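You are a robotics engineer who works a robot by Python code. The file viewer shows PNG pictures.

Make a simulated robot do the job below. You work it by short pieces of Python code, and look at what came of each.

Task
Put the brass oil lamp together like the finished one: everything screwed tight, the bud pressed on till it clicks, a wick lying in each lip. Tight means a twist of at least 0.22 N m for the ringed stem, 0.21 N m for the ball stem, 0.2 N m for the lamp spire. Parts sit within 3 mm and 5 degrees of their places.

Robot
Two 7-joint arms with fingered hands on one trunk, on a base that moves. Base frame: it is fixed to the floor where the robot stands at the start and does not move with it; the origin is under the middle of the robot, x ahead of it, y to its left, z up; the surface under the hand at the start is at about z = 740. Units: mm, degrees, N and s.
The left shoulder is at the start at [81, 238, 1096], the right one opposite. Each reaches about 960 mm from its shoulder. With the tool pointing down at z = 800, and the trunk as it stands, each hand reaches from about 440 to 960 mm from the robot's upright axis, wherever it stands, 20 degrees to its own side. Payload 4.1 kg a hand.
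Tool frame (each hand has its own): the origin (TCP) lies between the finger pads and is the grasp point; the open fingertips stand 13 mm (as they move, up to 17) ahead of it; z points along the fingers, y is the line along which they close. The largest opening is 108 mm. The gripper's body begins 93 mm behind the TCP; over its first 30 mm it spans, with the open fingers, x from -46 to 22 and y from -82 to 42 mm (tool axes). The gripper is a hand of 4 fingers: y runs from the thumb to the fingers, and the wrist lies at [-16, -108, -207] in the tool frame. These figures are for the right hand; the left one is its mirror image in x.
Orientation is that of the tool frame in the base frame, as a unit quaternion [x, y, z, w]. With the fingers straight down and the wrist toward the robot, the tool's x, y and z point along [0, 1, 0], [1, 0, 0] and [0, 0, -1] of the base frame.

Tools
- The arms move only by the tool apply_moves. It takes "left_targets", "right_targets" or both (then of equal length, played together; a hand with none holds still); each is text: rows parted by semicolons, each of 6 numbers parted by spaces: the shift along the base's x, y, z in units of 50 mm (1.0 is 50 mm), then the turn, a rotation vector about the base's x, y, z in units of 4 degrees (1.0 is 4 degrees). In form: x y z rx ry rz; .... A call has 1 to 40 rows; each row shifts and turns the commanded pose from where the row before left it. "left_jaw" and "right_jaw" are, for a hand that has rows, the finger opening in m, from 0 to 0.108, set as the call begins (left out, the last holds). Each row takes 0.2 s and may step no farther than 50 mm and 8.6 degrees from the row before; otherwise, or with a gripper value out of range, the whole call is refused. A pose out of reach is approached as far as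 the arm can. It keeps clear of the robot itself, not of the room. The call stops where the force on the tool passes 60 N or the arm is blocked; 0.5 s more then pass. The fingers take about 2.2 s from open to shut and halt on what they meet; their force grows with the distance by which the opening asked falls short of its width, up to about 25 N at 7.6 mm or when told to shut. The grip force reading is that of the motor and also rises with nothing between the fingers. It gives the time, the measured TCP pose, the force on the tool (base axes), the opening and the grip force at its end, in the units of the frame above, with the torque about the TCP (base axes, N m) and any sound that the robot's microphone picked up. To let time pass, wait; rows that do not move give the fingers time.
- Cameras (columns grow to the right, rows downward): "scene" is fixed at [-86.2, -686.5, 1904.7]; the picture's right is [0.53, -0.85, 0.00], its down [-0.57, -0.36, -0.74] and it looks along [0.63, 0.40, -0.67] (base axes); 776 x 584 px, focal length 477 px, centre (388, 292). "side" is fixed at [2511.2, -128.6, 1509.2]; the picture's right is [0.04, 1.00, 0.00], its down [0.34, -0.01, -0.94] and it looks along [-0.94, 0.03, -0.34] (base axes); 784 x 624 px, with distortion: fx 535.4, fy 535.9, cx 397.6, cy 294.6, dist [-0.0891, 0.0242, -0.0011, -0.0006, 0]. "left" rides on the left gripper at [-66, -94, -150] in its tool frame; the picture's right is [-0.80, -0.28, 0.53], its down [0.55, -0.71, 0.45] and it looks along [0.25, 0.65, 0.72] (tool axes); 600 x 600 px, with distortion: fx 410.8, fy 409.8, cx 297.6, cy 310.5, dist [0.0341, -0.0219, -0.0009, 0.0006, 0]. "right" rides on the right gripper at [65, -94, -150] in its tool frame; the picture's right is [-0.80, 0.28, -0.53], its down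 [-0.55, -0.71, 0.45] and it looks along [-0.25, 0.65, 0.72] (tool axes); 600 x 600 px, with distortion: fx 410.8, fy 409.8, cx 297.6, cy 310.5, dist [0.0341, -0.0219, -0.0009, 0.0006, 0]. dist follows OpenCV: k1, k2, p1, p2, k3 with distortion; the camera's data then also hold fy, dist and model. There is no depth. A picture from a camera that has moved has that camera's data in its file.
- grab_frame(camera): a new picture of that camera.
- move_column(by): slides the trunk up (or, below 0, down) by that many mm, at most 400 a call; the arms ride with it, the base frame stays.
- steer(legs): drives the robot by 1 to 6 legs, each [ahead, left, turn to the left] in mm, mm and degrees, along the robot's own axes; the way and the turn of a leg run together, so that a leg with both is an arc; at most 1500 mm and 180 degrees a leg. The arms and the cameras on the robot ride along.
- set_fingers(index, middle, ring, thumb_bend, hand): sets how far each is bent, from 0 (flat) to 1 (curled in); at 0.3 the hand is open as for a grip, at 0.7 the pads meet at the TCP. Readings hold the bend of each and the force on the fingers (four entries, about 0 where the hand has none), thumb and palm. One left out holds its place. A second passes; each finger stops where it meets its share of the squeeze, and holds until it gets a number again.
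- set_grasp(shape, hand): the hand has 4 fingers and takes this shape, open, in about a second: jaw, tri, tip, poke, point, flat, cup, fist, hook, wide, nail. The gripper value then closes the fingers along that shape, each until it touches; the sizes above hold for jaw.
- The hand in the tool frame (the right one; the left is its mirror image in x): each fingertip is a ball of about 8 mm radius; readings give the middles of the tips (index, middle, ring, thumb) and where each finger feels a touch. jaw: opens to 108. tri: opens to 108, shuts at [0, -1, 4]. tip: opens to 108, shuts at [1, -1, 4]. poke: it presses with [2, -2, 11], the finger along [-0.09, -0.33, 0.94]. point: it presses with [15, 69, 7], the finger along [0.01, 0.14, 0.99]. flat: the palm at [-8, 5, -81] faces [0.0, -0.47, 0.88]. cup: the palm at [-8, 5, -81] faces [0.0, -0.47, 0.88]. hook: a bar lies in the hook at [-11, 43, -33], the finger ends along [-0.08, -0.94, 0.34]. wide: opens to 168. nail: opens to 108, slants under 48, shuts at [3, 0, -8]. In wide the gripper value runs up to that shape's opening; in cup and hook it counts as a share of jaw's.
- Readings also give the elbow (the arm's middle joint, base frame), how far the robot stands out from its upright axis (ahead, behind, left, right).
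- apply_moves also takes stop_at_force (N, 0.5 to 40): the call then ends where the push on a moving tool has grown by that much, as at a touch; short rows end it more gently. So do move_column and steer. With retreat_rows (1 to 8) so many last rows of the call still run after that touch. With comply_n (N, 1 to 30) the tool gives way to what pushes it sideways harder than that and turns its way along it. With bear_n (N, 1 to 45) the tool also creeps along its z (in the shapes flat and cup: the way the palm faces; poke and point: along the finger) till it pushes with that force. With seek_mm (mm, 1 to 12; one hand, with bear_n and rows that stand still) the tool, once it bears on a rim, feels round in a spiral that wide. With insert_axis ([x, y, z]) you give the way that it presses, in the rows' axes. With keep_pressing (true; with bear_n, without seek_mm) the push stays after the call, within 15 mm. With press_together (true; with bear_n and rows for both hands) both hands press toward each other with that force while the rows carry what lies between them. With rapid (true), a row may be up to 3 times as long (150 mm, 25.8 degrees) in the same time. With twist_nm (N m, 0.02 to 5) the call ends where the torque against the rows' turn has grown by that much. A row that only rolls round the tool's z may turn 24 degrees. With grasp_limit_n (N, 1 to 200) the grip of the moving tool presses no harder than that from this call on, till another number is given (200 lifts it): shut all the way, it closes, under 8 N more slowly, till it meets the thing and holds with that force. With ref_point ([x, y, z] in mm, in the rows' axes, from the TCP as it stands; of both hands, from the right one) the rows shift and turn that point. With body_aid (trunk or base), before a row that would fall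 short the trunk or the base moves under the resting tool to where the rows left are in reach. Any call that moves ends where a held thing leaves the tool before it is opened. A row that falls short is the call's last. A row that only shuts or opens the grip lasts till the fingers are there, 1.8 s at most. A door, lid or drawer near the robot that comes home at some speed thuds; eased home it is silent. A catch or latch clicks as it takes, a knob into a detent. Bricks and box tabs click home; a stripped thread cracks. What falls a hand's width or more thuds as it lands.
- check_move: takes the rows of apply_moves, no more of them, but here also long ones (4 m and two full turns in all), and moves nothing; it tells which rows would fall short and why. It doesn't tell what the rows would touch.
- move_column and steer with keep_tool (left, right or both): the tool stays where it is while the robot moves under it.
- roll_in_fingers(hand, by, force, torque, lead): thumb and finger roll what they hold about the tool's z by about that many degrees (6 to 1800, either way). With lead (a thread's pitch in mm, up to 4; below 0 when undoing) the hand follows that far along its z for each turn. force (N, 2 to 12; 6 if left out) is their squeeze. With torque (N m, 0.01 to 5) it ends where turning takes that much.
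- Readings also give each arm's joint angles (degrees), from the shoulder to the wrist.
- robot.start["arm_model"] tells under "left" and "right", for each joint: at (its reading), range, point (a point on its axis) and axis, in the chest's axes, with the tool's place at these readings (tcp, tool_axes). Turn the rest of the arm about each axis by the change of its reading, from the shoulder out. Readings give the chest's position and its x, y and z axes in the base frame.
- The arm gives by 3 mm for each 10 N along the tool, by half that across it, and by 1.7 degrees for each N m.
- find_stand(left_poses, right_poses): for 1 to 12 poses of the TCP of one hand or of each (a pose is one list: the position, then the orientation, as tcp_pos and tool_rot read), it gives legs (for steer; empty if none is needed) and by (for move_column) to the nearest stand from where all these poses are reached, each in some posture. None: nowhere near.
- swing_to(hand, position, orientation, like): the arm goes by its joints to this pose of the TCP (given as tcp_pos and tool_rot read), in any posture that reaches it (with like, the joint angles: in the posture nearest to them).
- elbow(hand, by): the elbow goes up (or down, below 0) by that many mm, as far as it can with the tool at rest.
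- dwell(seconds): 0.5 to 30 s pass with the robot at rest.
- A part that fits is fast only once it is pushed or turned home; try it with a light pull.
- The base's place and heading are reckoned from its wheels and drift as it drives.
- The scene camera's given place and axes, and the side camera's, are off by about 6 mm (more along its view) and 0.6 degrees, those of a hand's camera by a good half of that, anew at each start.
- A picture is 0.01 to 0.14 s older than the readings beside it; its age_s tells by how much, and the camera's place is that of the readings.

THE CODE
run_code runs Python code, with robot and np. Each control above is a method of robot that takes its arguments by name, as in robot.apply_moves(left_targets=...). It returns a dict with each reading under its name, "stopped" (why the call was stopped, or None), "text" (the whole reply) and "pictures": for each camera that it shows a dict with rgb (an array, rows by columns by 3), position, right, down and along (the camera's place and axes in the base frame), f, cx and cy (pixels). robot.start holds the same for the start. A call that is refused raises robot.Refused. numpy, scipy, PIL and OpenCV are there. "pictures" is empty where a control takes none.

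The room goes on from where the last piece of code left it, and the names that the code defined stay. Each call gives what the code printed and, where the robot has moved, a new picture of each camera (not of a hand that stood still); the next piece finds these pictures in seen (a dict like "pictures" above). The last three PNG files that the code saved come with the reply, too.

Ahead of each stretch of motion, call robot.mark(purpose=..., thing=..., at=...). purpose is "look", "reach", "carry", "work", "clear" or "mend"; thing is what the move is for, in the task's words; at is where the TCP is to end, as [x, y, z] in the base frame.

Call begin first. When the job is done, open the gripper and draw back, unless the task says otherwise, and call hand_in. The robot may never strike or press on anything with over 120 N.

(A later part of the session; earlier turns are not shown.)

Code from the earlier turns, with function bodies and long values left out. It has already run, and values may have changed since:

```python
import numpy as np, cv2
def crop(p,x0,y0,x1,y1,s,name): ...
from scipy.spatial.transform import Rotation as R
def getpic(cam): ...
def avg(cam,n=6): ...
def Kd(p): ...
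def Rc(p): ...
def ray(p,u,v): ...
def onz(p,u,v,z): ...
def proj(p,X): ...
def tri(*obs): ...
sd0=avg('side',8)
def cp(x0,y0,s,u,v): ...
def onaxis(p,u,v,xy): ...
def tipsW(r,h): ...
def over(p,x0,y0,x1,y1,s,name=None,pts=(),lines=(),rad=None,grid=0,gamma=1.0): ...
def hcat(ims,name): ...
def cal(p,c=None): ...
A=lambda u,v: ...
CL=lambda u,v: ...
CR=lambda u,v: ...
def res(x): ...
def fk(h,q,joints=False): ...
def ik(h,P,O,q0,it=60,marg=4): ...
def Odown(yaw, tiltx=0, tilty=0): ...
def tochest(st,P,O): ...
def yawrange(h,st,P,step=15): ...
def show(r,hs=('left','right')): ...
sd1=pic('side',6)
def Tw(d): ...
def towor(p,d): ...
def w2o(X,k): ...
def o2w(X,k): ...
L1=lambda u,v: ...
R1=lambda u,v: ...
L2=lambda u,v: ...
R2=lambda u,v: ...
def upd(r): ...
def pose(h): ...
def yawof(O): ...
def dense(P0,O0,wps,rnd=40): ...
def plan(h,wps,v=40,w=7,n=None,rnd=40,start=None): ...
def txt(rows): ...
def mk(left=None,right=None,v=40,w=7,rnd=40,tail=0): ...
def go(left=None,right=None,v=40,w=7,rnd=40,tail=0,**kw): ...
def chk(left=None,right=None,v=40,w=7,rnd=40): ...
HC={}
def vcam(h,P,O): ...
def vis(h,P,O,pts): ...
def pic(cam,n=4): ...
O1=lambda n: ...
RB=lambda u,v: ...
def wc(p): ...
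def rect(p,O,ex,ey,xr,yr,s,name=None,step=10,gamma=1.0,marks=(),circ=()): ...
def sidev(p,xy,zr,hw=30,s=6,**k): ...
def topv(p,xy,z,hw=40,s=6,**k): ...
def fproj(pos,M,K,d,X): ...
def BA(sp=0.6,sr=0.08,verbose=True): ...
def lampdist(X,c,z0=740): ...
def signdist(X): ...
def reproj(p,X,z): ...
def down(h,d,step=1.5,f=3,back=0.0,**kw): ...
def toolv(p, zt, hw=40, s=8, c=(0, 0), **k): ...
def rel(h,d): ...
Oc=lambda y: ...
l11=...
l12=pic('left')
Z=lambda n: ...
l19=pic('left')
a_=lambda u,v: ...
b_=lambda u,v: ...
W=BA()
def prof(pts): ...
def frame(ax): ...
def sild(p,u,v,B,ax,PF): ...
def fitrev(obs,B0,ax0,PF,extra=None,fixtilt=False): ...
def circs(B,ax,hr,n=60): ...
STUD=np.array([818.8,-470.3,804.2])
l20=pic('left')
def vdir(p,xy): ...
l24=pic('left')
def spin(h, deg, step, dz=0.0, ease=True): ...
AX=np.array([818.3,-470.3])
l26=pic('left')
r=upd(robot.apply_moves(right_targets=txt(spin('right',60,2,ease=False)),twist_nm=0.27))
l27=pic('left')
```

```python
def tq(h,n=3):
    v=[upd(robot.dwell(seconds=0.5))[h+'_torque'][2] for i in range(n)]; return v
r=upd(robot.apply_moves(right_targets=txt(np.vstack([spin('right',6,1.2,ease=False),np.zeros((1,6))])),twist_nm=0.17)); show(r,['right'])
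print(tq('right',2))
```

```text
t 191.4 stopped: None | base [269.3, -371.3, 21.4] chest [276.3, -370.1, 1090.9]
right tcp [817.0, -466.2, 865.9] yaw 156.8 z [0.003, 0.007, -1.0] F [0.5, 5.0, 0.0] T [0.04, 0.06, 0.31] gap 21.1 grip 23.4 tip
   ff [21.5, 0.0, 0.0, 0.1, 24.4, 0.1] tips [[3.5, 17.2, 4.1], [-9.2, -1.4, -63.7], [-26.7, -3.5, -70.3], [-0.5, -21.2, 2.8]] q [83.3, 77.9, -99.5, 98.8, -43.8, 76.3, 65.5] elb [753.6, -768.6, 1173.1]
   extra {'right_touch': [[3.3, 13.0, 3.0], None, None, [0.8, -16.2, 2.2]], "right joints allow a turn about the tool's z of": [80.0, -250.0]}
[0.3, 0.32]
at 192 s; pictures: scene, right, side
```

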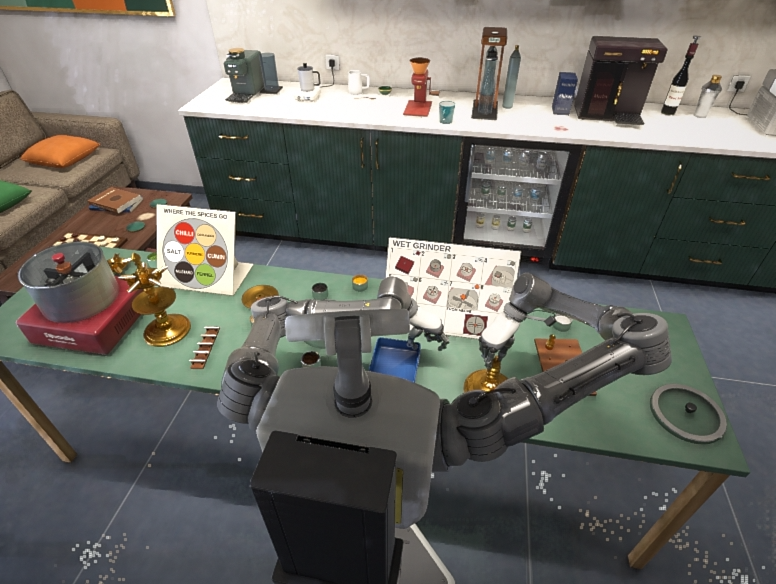

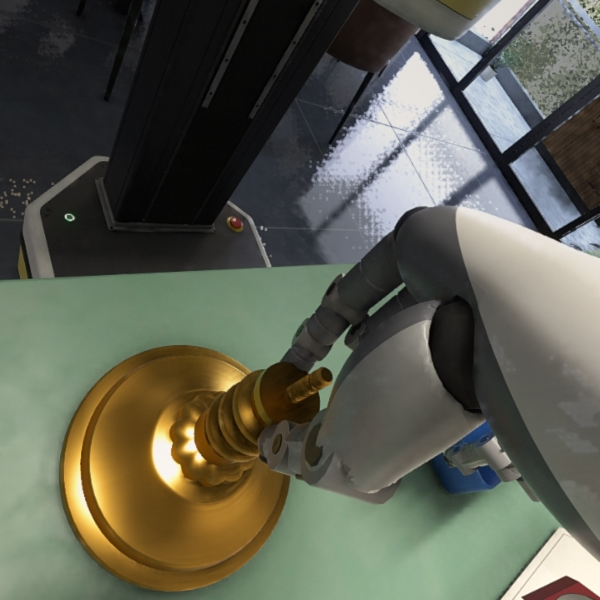

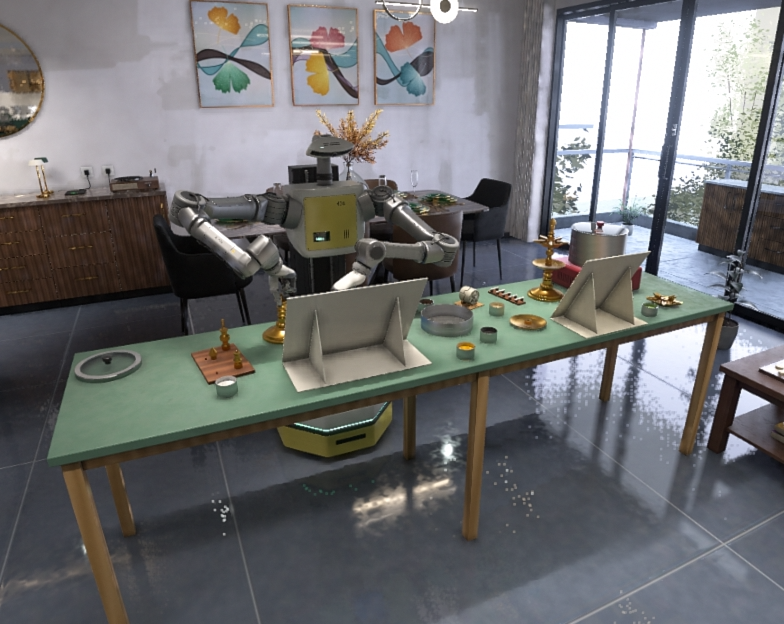

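```python
D0=O1('dishhole')
hcat([sidev(cal(l19),O1('balltop'),(735,865),hw=28,s=7,step=5,gamma=.8),sidev(cal(l20),O1('budtop'),(735,800),hw=20,s=10,step=5,gamma=.8),sidev(cal(l19),O1('spiretop'),(735,820),hw=20,s=10,step=5,gamma=.8)],'a.png')
hcat([sidev(cal(l12),D0,(690,810),hw=70,s=5.5,gamma=.8),topv(cal(l11),D0,754,hw=72,s=5,circ=[(D0[0],D0[1],65),(D0[0],D0[1],13)])],'b.png')
hcat([sidev(cal(sd0),o2w(D0,1),(715,790),hw=80,s=6),sidev(cal(sd1),W['mdish'],(840,1010),hw=90,s=4)],'c.png')
```

```text
at 192 s; pictures: a.png, b.png, c.png
```

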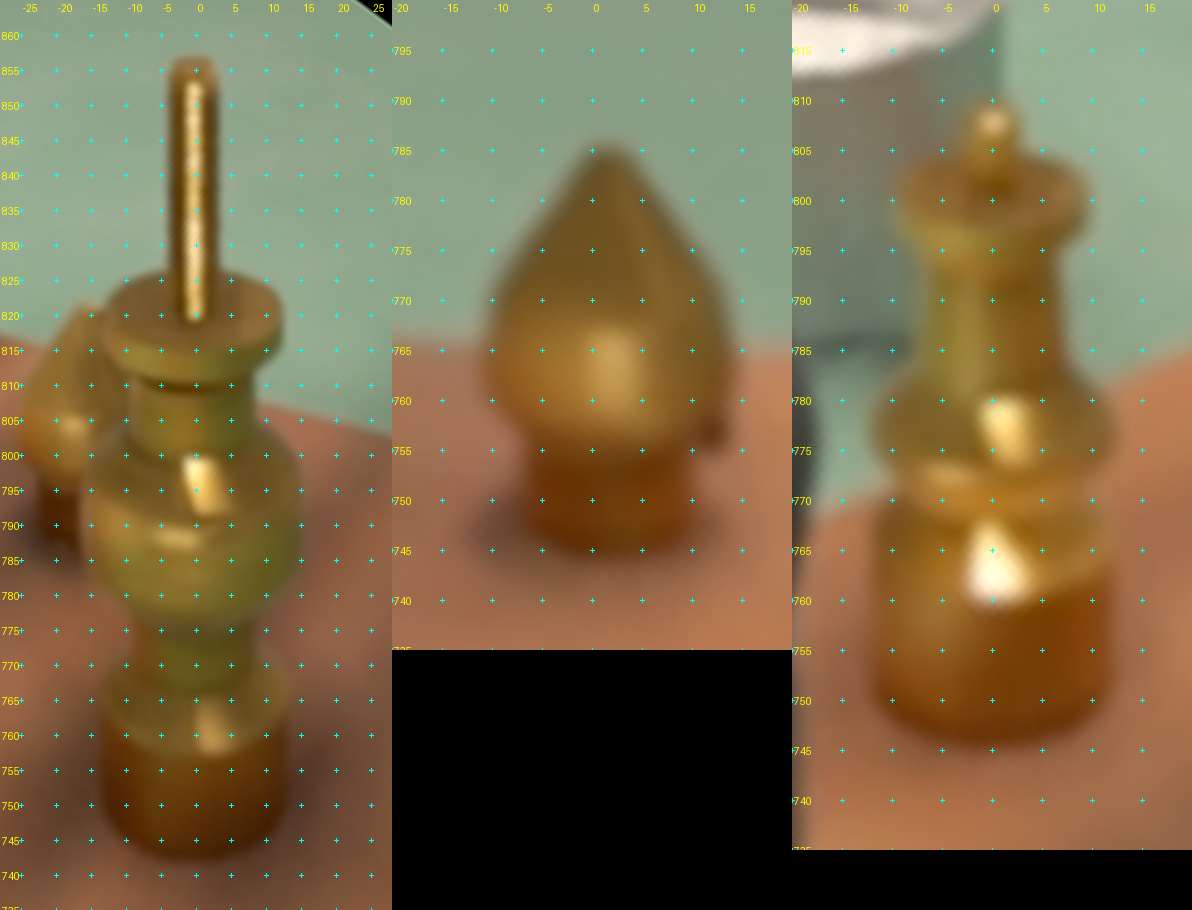

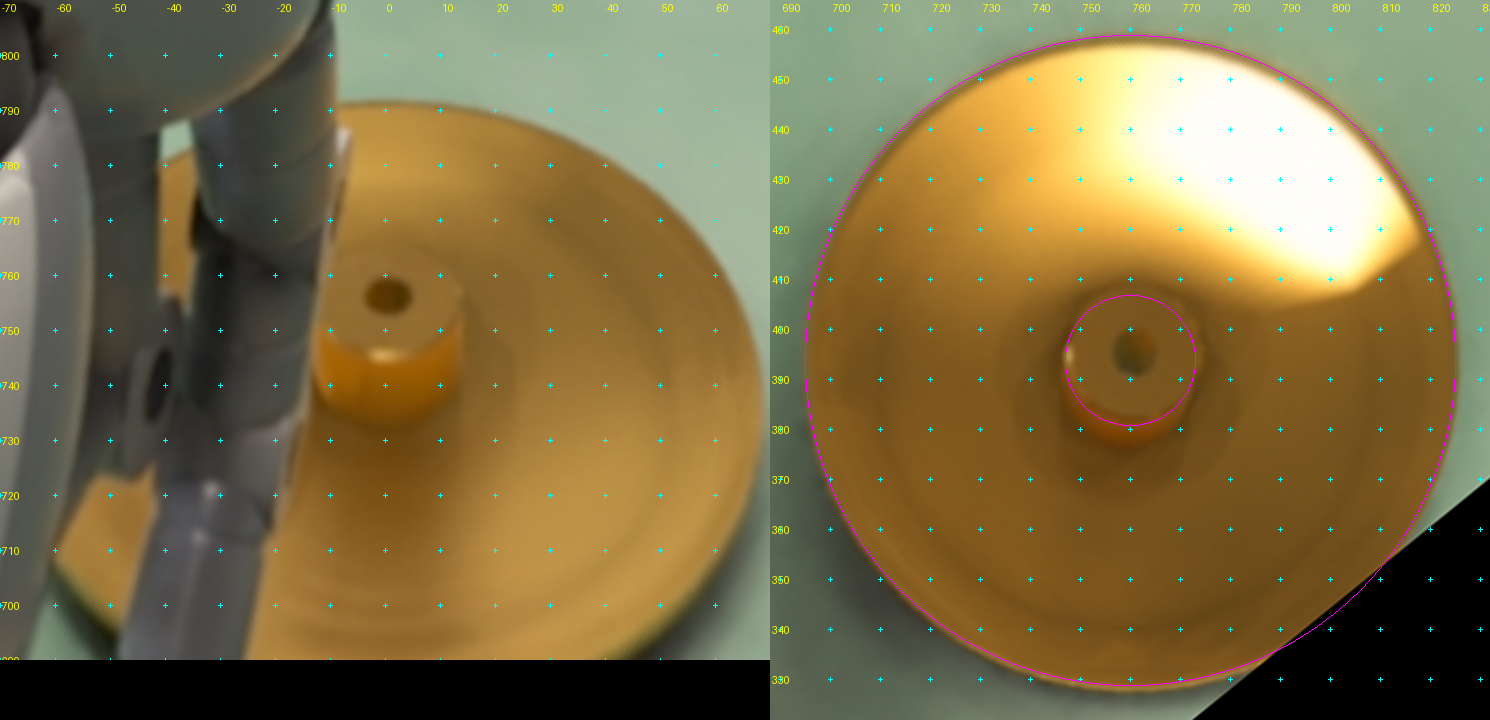

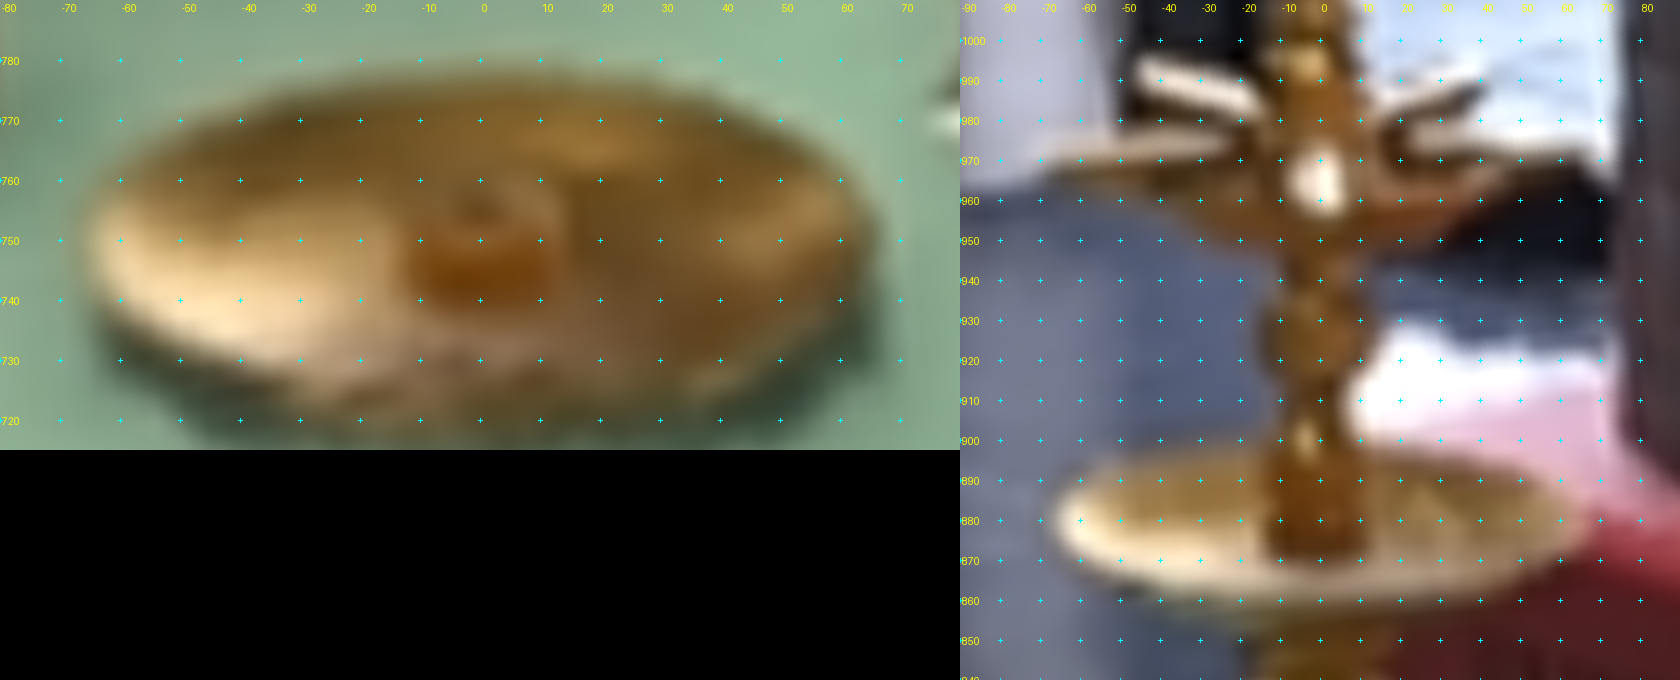

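```python
robot.mark(purpose='clear',thing='ringed stem',at=[818,-470,925])
P,O=pose('right')
rows=np.vstack([np.zeros((3,6)),plan('right',[((818,-470,925),O)],v=25)])
r=upd(robot.apply_moves(right_targets=txt(rows),right_jaw=0.044)); show(r,['right'])
r28=pic('right'); l28=pic('left')
D0=O1('dishhole'); B0=O1('balltop')
robot.mark(purpose='reach',thing='drip dish and ball stem',at=[float(D0[0]),float(D0[1]),790])
upd(robot.set_grasp(shape='tri',hand='right')); upd(robot.set_grasp(shape='tri',hand='left'))
LW=[((790,-150,860),Odown(-40)),((762,300,850),Odown(25)),((D0[0],D0[1],785),Odown(35))]
RW=[((880,-550,930),Odown(-130)),((B0[0],B0[1],900),Odown(-55)),((B0[0],B0[1],868),Odown(-45))]
c=robot.check_move(**mk(LW,RW,46,8,30)); print(c['text'][:200])
if c['text'].startswith('every row'):
    r=go(LW,RW,v=46,w=8,rnd=30,left_jaw=0.036,right_jaw=0.050)
    l29=pic('left'); r29=pic('right')
    hcat([topv(cal(l29),D0,756,hw=40,s=8,circ=[(D0[0],D0[1],13.5),(D0[0],D0[1],4.3)],gamma=.7),topv(cal(r29),B0,820.5,hw=40,s=8,circ=[(B0[0],B0[1],13)],gamma=.7)],'a.png')
```

```text
t 196.3 stopped: None | base [269.3, -371.3, 21.4] chest [275.6, -370.9, 1090.9]
right tcp [817.9, -471.2, 925.3] yaw 156.2 z [0.002, 0.004, -1.0] F [-0.8, -0.3, -0.1] T [0.04, 0.0, -0.01] gap 44.8 grip 0.1 tip
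   ff [0.0, 0.0, 0.1, 0.0, 0.0, 0.0] tips [[-0.4, 29.7, 5.2], [-10.4, -3.7, -51.0], [-27.2, -7.4, -59.9], [-2.3, -31.6, 2.5]] q [87.6, 80.6, -97.0, 99.1, -41.7, 82.1, 68.8] elb [740.1, -773.9, 1197.1]
   extra {"right joints allow a turn about the tool's z of": [90.0, -260.0]}
every row is in reach
left fingertips at the last pose, as now bent (base frame): [[816.0, 422.0, 780.0], [802.0, 437.0, 780.0], [738.0, 412.0, 844.0], [707.0, 366.0, 782.0]]
right fingertips at the l
t 203.9 stopped: None | base [269.3, -371.3, 21.4] chest [276.0, -369.8, 1092.1]
left tcp [759.5, 394.3, 784.6] yaw 35.0 z [-0.001, 0.003, -1.0] F [0.1, -0.8, 0.3] T [-0.04, 0.0, 0.01] gap 37.0 grip 0.0 tri
   ff [0.0, 0.0, 0.1, 0.0, 0.0, 0.1] tips [[-9.1, 24.8, 3.4], [8.3, 27.0, 3.9], [26.7, -8.9, -59.0], [1.9, -25.0, 3.7]] q [41.1, 65.7, -42.5, 82.5, 51.6, -56.4, 41.7] elb [332.4, 247.6, 999.2]
right tcp [944.9, -640.2, 868.8] yaw -44.8 z [-0.004, 0.005, -1.0] F [-0.4, -0.2, -0.6] T [-0.01, 0.04, -0.02] gap 49.9 grip 0.0 tri
   ff [0.0, 0.0, 0.0, 0.0, 0.1, 0.0] tips [[9.0, 32.3, 3.9], [-10.3, 32.6, 4.4], [-26.0, -8.3, -58.7], [-3.4, -33.8, 3.4]] q [99.2, 91.2, -111.3, 109.5, -114.4, 76.4, -71.1] elb [692.6, -823.6, 1232.8]
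   extra {"left joints allow a turn about the tool's z of": [70.0, -100.0], "right joints allow a turn about the tool's z of": [270.0, -60.0]}
at 204 s; pictures: scene, right, left, side, a.png
```

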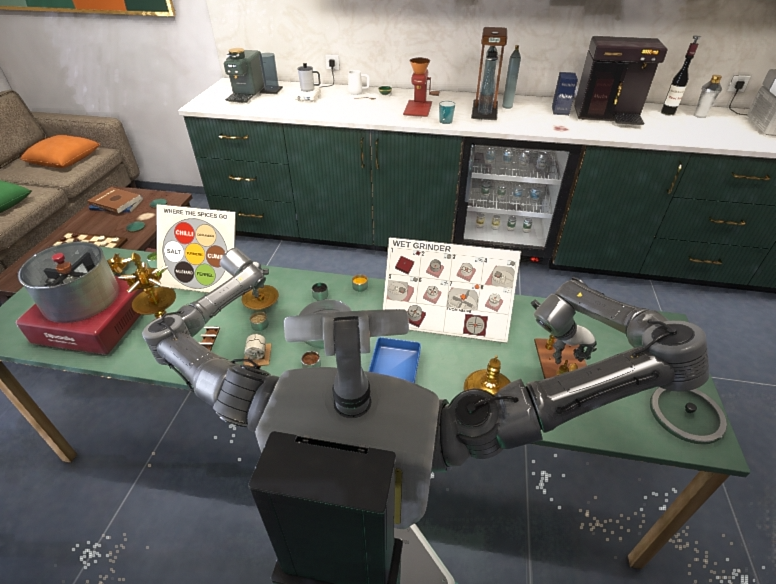

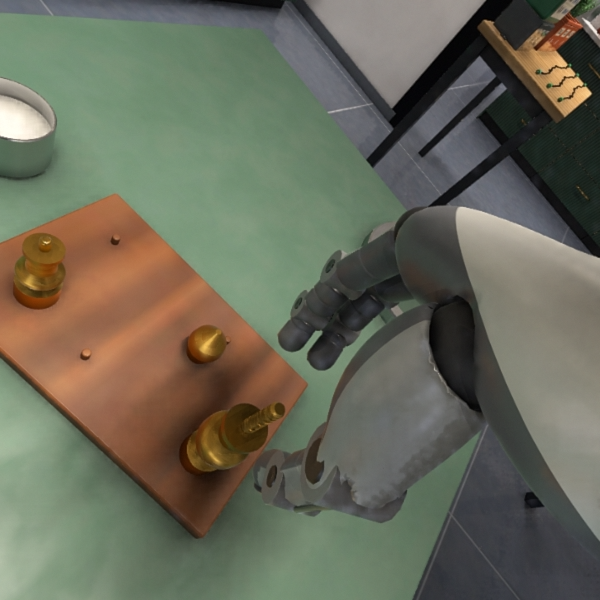

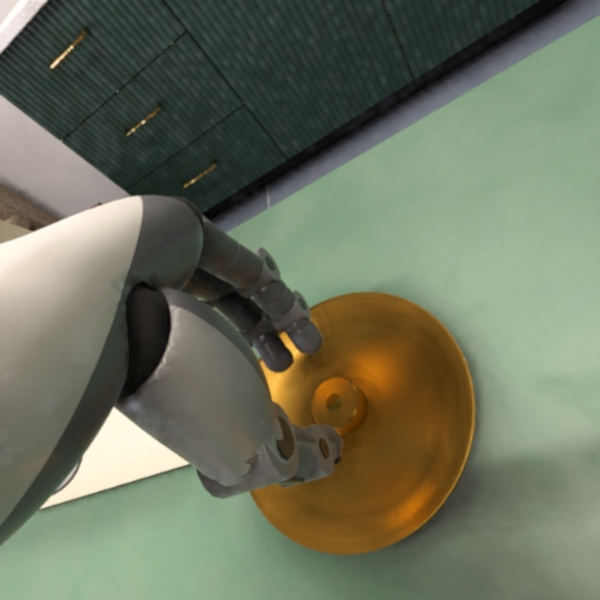

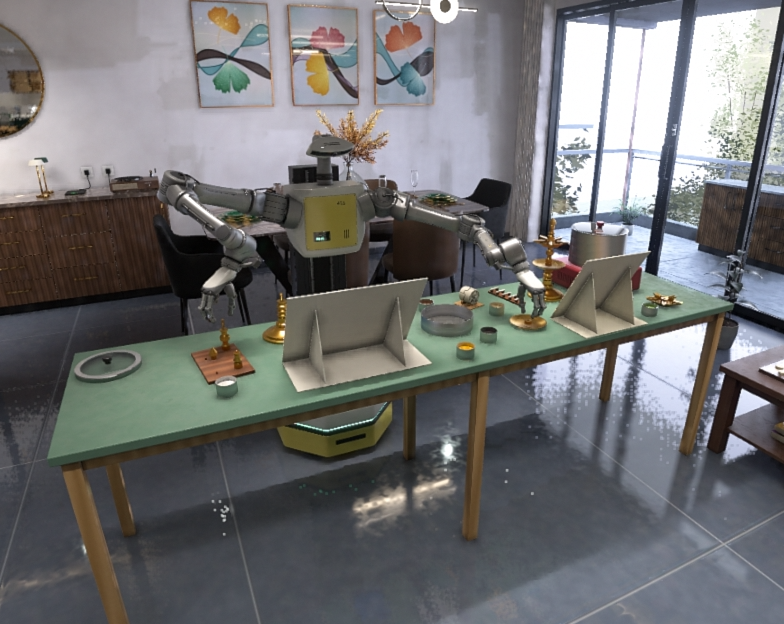

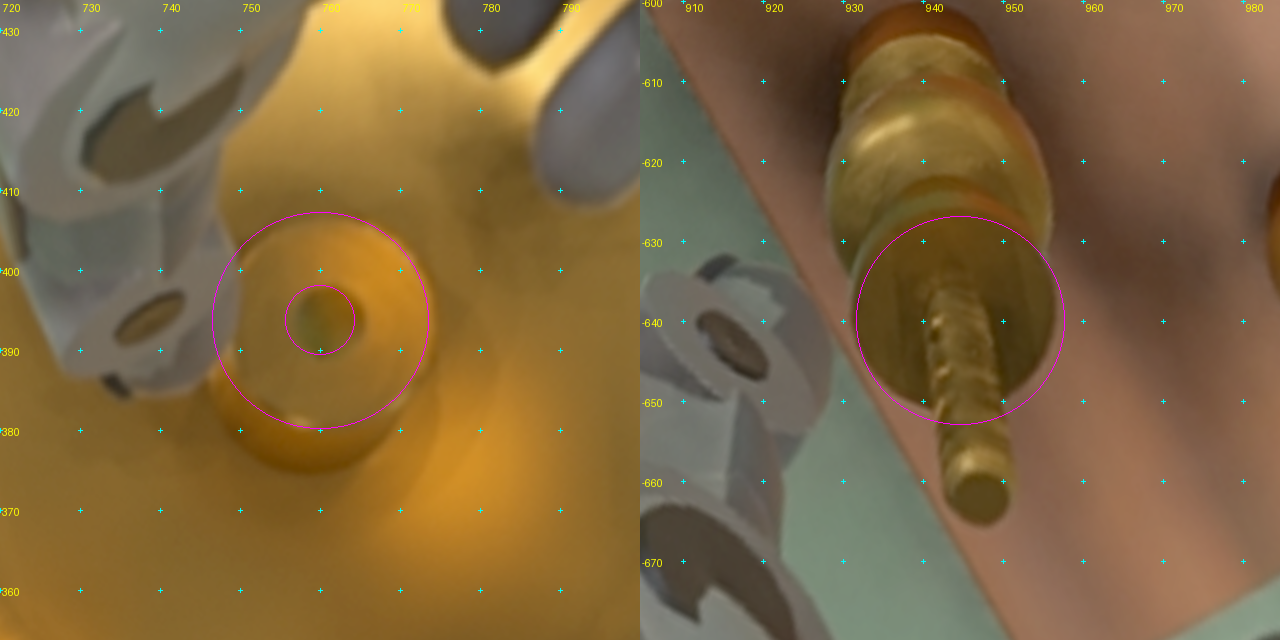

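```python
OL=Odown(35); OR_=Odown(-45)
PL=np.array([761.1,393.5,761])-OL@np.array([0.6,0.5,0]); PR=np.array([944,-639.2,794])-OR_@np.array([-1.5,-0.5,0])
r=go([(PL,OL)],[(PR,OR_)],v=20,w=3)
r=down('left',8,1.0,2.5)
rows=Z(8)
r=upd(robot.apply_moves(left_targets=rows,left_jaw=0.0,grasp_limit_n=18,bear_n=2.5)); show(r,['left'])
r=upd(robot.apply_moves(right_targets=Z(6),right_jaw=0.0,grasp_limit_n=18)); show(r,['right'])
l30=pic('left'); r30=pic('right')
```

```text
t 205.6 stopped: None | base [269.3, -371.3, 21.4] chest [276.2, -369.7, 1092.1]
left tcp [761.4, 392.3, 761.4] yaw 35.0 z [-0.0, -0.004, -1.0] F [-0.2, -0.1, 0.1] T [0.01, 0.0, 0.02] gap 37.0 grip 0.0 tri
   ff [0.0, 0.1, 0.0, 0.0, 0.0, 0.0] tips [[-9.1, 24.8, 3.4], [8.3, 27.0, 3.9], [26.7, -8.9, -59.0], [1.9, -25.0, 3.7]] q [40.0, 64.0, -42.9, 80.9, 50.4, -54.5, 41.8] elb [333.0, 245.5, 984.1]
right tcp [944.5, -638.4, 793.5] yaw -44.8 z [-0.002, -0.005, -1.0] F [0.1, -0.3, 0.4] T [0.04, 0.0, 0.03] gap 49.9 grip 0.1 tri
   ff [0.0, 0.0, 0.0, 0.1, 0.0, 0.1] tips [[9.0, 32.3, 3.9], [-10.3, 32.6, 4.4], [-26.0, -8.3, -58.7], [-3.4, -33.8, 3.4]] q [90.6, 85.3, -112.3, 107.9, -120.5, 71.4, -62.6] elb [720.7, -803.1, 1203.2]
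   extra {"left joints allow a turn about the tool's z of": [60.0, -100.0], "right joints allow a turn about the tool's z of": [270.0, -60.0]}
t 207.5 stopped: stopped in row 7 (left hand): the force on the tool changed by as much as was asked; the commanded pose now lies on the row's line, as far along as the tool got | base [269.3, -371.3, 21.4] chest [276.1, -369.8, 1092.1]
left tcp [762.2, 392.4, 757.0] yaw 35.0 z [-0.0, -0.004, -1.0] F [-0.2, -0.6, -0.9] T [0.02, -0.02, 0.03] gap 37.5 grip 0.1 tri
   ff [0.2, 0.0, 0.0, 0.0, 0.3, 0.1] tips [[-9.1, 24.8, 3.4], [8.3, 27.0, 3.9], [26.7, -8.9, -59.0], [1.9, -25.0, 3.7]] q [39.8, 63.6, -42.9, 80.4, 50.1, -54.1, 41.7] elb [335.7, 239.7, 981.9]
   extra {'left_touch': [None, None, None, [-1.6, -30.0, 12.4]], "left joints allow a turn about the tool's z of": [60.0, -100.0], 'stopped in row 7 (left hand)': "the force on the tool changed by as much as was asked; the commanded pose now lies on the row's line, as far along as the tool got"}
t 210.2 stopped: None | base [269.3, -371.3, 21.4] chest [275.9, -370.1, 1092.1]
left tcp [762.0, 391.9, 757.0] yaw 35.0 z [-0.001, -0.006, -1.0] F [-1.2, -0.7, 1.7] T [-0.01, 0.03, -0.02] gap 18.2 grip 18.0 tri
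   ff [7.0, 8.3, 0.0, 0.1, 19.2, 0.0] tips [[-8.4, 13.5, 4.1], [10.1, 18.2, 3.9], [26.9, -5.3, -70.5], [-0.2, -17.5, 2.4]] q [39.8, 63.6, -42.9, 80.4, 50.2, -54.1, 41.7] elb [335.7, 239.7, 981.9]
   extra {'left_mean force': [-0.71, -0.88, 2.35], 'left_touch': [[-6.0, 9.6, 4.0], [8.6, 12.6, 4.1], None, [0.7, -11.9, 4.3]], 'right_mean force': [0.15, 0.25, 0.01], "left joints allow a turn about the tool's z of": [60.0, -100.0]}
t 213.1 stopped: None | base [269.3, -371.3, 21.4] chest [276.0, -370.1, 1092.1]
right tcp [945.1, -636.6, 792.1] yaw -44.8 z [-0.001, -0.003, -1.0] F [-0.8, 0.4, 0.2] T [0.07, 0.02, 0.03] gap 23.2 grip 17.8 tri
   ff [7.3, 7.7, 0.1, 0.1, 16.4, 0.0] tips [[8.8, 16.8, 4.3], [-8.5, 16.7, 4.5], [-27.3, -5.0, -71.3], [-1.0, -21.9, 2.7]] q [90.5, 85.3, -112.3, 107.8, -120.5, 71.3, -62.5] elb [719.2, -802.9, 1203.3]
   extra {'left_mean force': [-0.36, -1.04, 1.85], 'left_touch': [[-6.7, 10.4, 4.8], [8.8, 13.3, 4.1], None, [1.2, -12.0, 4.5]], 'right_mean force': [-0.15, 0.17, 0.05], 'right_touch': [[6.8, 12.9, 0.8], [-8.2, 12.3, 0.9], None, [-0.9, -16.7, 2.4]], "right joints allow a turn about the tool's z of": [270.0, -60.0]}
at 213 s; pictures: scene, right, left, side
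```

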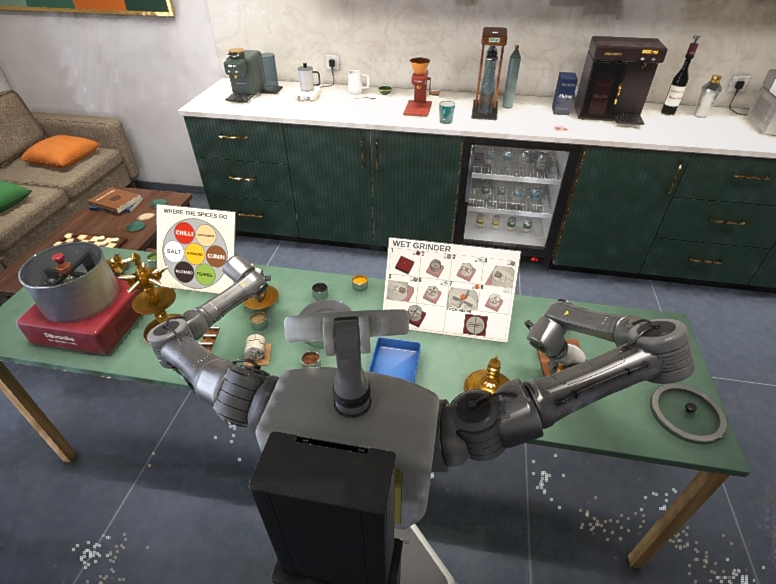

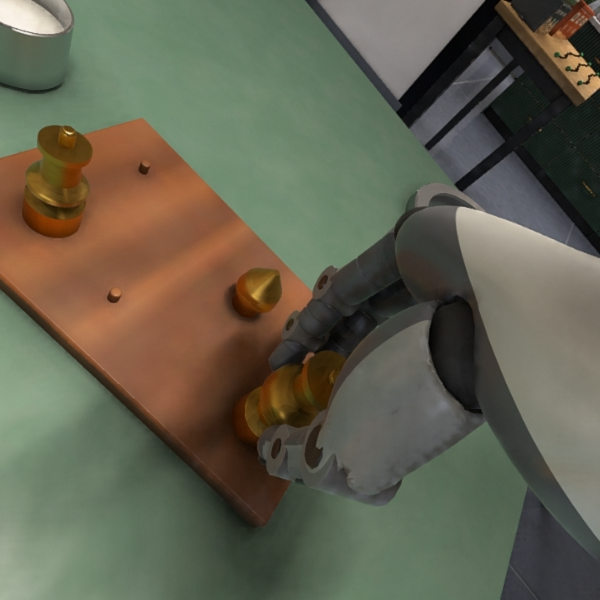

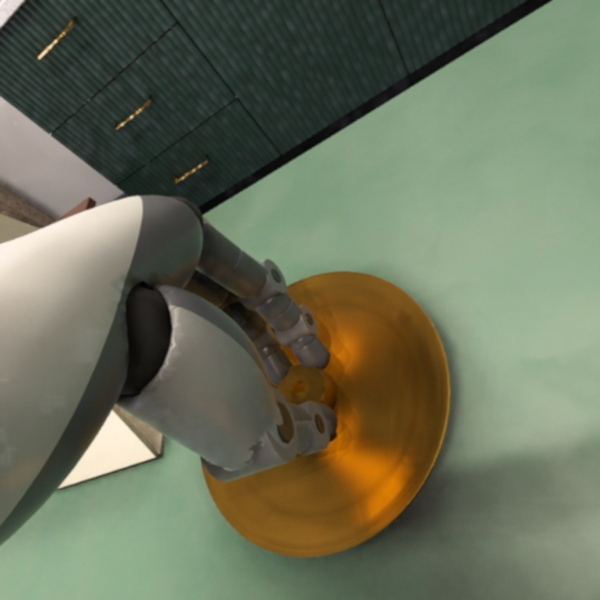

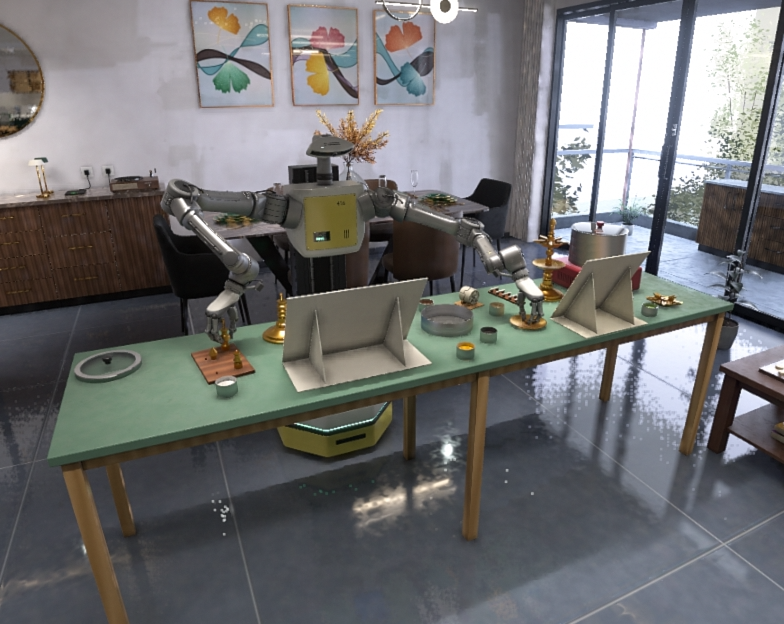

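```python
robot.mark(purpose='carry',thing='drip dish and ball stem',at=[818,-440,925])
r=go(rel('left',[0,0,22]),rel('right',[0,0,22]),v=8,w=3,tail=2)
l31=pic('left'); r31=pic('right')
hcat([toolv(p,1,hw=30,s=8,gamma=.7,circ=[(2,1.5,13.5)]) for p in (l30,l31)]+[toolv(r31,-28,hw=40,s=6,gamma=.7)],'a.png')
```

```text
t 215.8 stopped: None | base [269.3, -371.3, 21.4] chest [276.1, -369.1, 1090.7]
left tcp [760.6, 394.1, 777.9] yaw 35.0 z [-0.001, -0.006, -1.0] F [0.0, -0.5, -2.9] T [-0.01, 0.03, -0.03] gap 18.4 grip 18.2 tri
   ff [7.2, 9.5, 0.1, 0.0, 16.4, 0.0] tips [[-8.4, 13.5, 4.1], [8.5, 17.1, 3.6], [27.8, -3.6, -70.9], [-0.2, -17.5, 2.4]] q [40.7, 65.0, -42.1, 81.9, 51.5, -56.0, 41.4] elb [329.5, 246.8, 990.2]
right tcp [946.1, -638.7, 814.0] yaw -44.8 z [-0.002, -0.005, -1.0] F [0.4, -0.5, -2.2] T [0.01, 0.02, 0.0] gap 22.5 grip 18.3 tri
   ff [6.3, 7.1, 0.1, 0.0, 15.4, 0.0] tips [[10.0, 15.6, 3.1], [-8.5, 16.7, 4.5], [-27.3, -5.0, -71.3], [-0.8, -21.3, 1.6]] q [92.6, 87.2, -111.4, 108.8, -119.0, 73.1, -64.9] elb [712.4, -808.7, 1213.9]
   extra {'left_mean force': [0.02, 0.09, -3.06], 'left_touch': [[-7.4, 10.2, 4.3], [7.6, 12.8, 4.5], None, [1.3, -11.0, 2.6]], 'right_mean force': [-0.24, 0.03, -2.6], 'right_touch': [[8.2, 13.4, 1.1], [-7.5, 13.3, 0.7], None, [-0.5, -16.5, 1.2]], "left joints allow a turn about the tool's z of": [70.0, -100.0], "right joints allow a turn about the tool's z of": [270.0, -60.0]}
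at 216 s; pictures: scene, right, left, side, a.png
```

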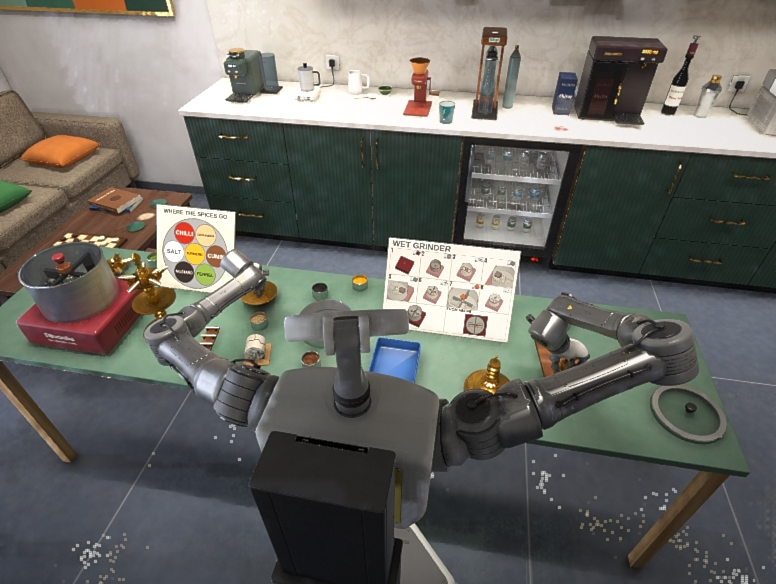

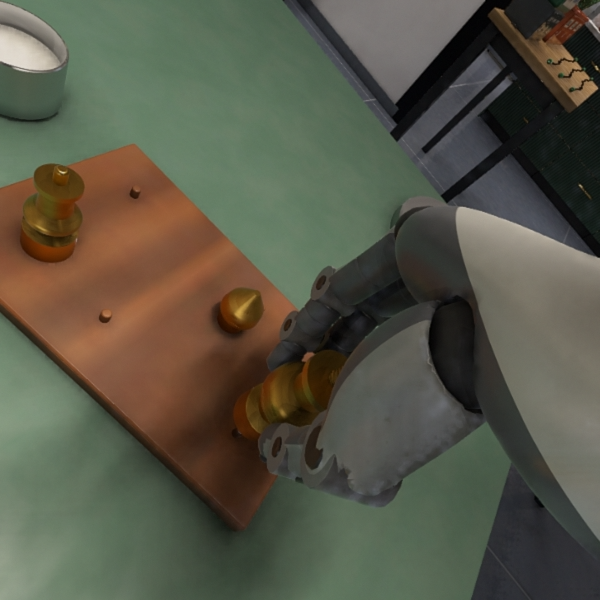

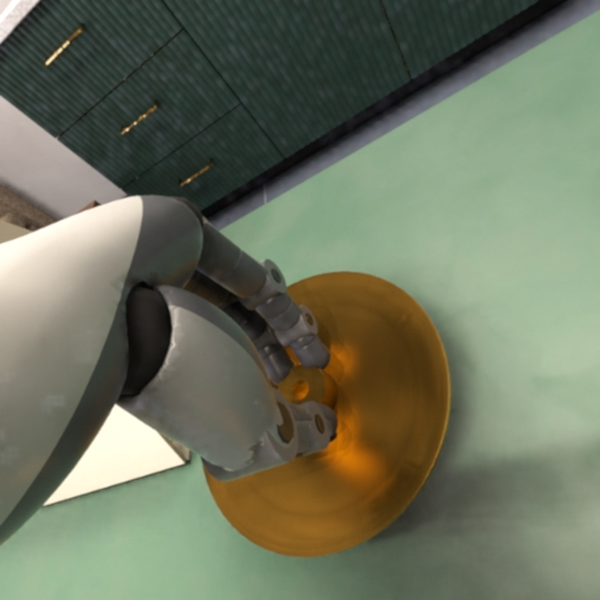

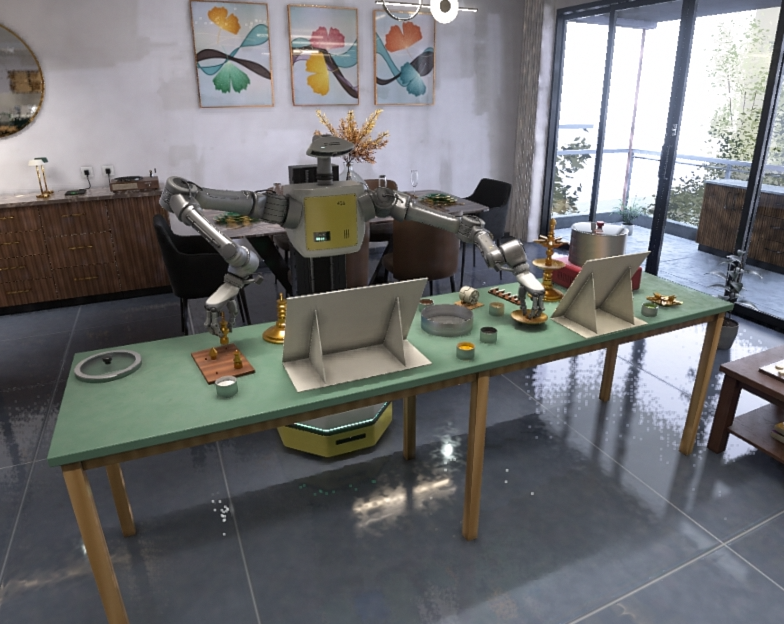

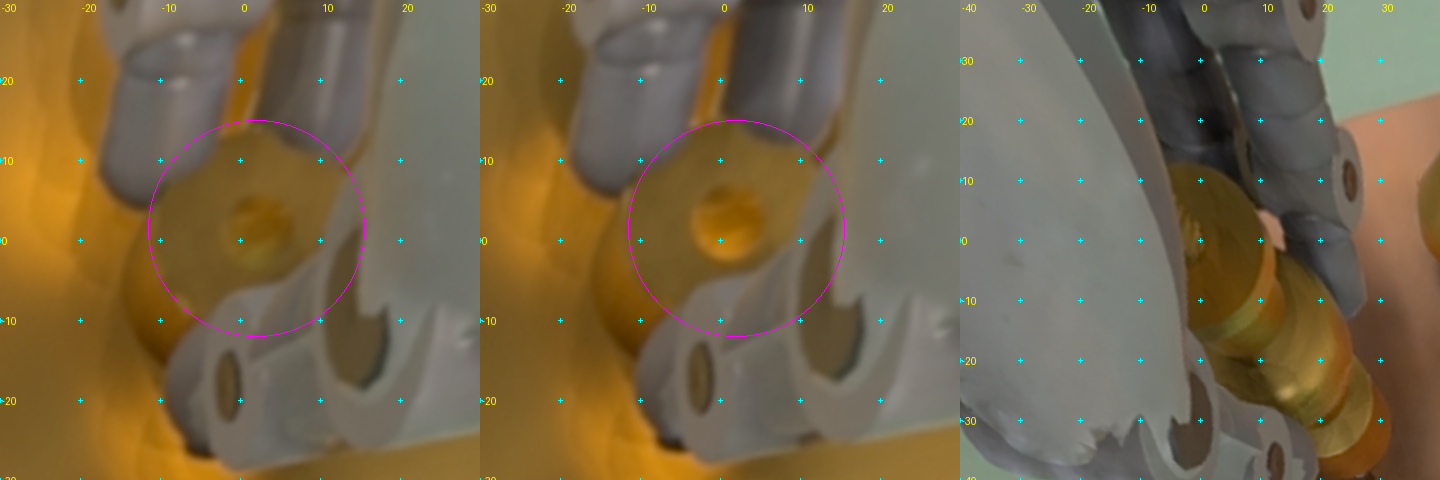

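```python
allp=[v for k,v in list(globals().items()) if isinstance(v,dict) and 'tcp' in v and 'rgb' in v and 'cam' in v and k[0] in 'lr' and k[1:].isdigit()]
for h in ('left','right'):
    ps=[p for p in allp if p['cam']==h]
    T=np.array([p['tcp'][1].T@(p['position']-p['tcp'][0]) for p in ps]); Ms=R.from_matrix([Rc(p)@p['tcp'][1] for p in ps]); Mm=Ms.mean()
    print(h,len(ps),np.round(T.mean(0),2).tolist(),np.round(T.std(0),2).tolist(),np.round(np.degrees((Ms*Mm.inv()).as_rotvec()).std(0),2).tolist())
    HC[h]=(np.median(T,0),Mm.as_matrix())
def tcam(p):
    q=dict(p); q['position']=HC[p['cam']][0]; q['right'],q['down'],q['along']=HC[p['cam']][1]; return cal(q)
def toolv(p,zt,hw=40,s=8,c=(0,0),**k):
    return rect(tcam(p),(0,0,zt),(1,0,0),(0,1,0),(c[0]-hw,c[0]+hw),(c[1]-hw,c[1]+hw),s,**k)
hcat([toolv(p,1,hw=25,s=8,gamma=.7,circ=[(2,1.5,13.5)]) for p in (l30,l31)]+[topv(cal(r28),(818,-470),893.5,hw=25,s=8,gamma=.7,circ=[(818.3,-470.3,3.75)]),topv(cal(r28),(818,-470),866,hw=25,s=8,gamma=.7,circ=[(818.3,-470.3,16)])],'a.png')
```

```text
left 29 [-65.94, -93.54, -150.22] [0.45, 0.76, 0.68] [0.12, 0.12, 0.05]
right 16 [65.26, -93.68, -149.65] [0.93, 0.96, 0.71] [0.05, 0.06, 0.08]
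at 216 s; pictures: a.png
```

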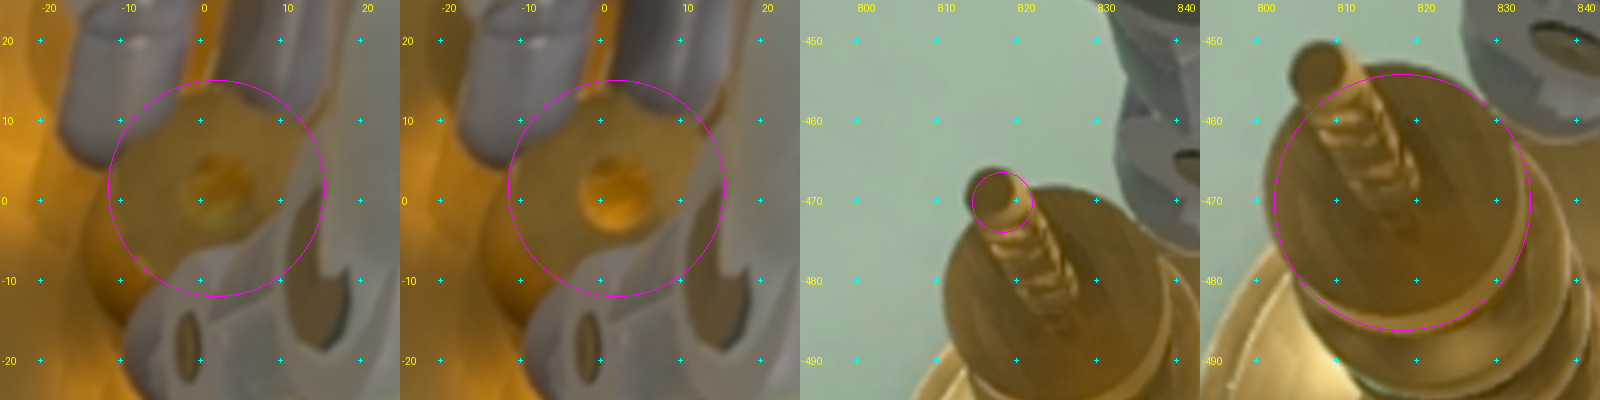

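```python
LW=[((761,385,835),Odown(35)),((770,-60,895),Odown(0)),((825,-378,922),Odown(-30))]
RW=[((946,-639,880),Odown(-45)),((965,-635,950),Odown(-10))]
m=mk(LW,RW,33,6,25); c=robot.check_move(**m); print(c['text'][:200])
if c['text'].startswith('every row'):
    r=go(LW,RW,v=33,w=6,rnd=25)
    l32=pic('left'); r32=pic('right')
    hcat([toolv(l32,1,hw=25,s=9,gamma=.7,circ=[(2,1,4.3)]),topv(cal(l32),(818,-470),893.5,hw=25,s=9,gamma=.7,circ=[(818,-470,3.75)]),topv(cal(l32),(818,-470),866,hw=25,s=9,gamma=.7,circ=[(818,-470,16)])],'a.png')
```

```text
every row is in reach
left fingertips at the last pose, as now bent (base frame): [[834.0, -393.0, 918.0], [846.0, -380.0, 918.0], [836.0, -352.0, 993.0], [812.0, -370.0, 919.0]]
right fingertips at t
t 222.4 stopped: None | base [269.3, -371.3, 21.4] chest [276.5, -371.8, 1091.5]
left tcp [827.9, -378.3, 923.2] yaw -29.6 z [-0.003, 0.001, -1.0] F [0.1, -1.1, -3.2] T [0.04, -0.02, 0.0] gap 17.8 grip 18.1 tri
   ff [6.2, 8.3, 0.1, 0.0, 14.1, 0.0] tips [[-8.4, 13.5, 4.1], [10.0, 17.9, 3.2], [27.8, -3.6, -70.9], [-0.2, -17.5, 2.4]] q [75.6, 14.0, -61.5, 111.4, 49.7, -83.9, 53.6] elb [624.1, -7.8, 1017.3]
right tcp [963.7, -634.5, 951.3] yaw -10.1 z [-0.004, 0.005, -1.0] F [-0.9, -0.3, -2.8] T [0.01, -0.03, 0.01] gap 21.8 grip 17.8 tri
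   ff [6.5, 6.6, 0.1, 0.0, 14.9, 0.1] tips [[10.0, 15.6, 3.1], [-10.8, 17.2, 3.7], [-27.3, -5.0, -71.3], [-2.2, -20.8, 2.8]] q [101.7, 102.8, -103.0, 108.3, -106.4, 61.7, -116.5] elb [628.6, -867.8, 1233.3]
   extra {'left_touch': [[-5.8, 9.8, 3.5], [8.9, 12.8, 3.9], None, [1.3, -11.5, 2.6]], 'right_touch': [[8.2, 13.1, 0.4], [-10.0, 12.8, 0.8], None, [-0.7, -15.5, 1.9]], "left joints allow a turn about the tool's z of": [150.0, -130.0], "right joints allow a turn about the tool's z of": [310.0, -30.0]}
at 222 s; pictures: scene, right, left, side, a.png
```

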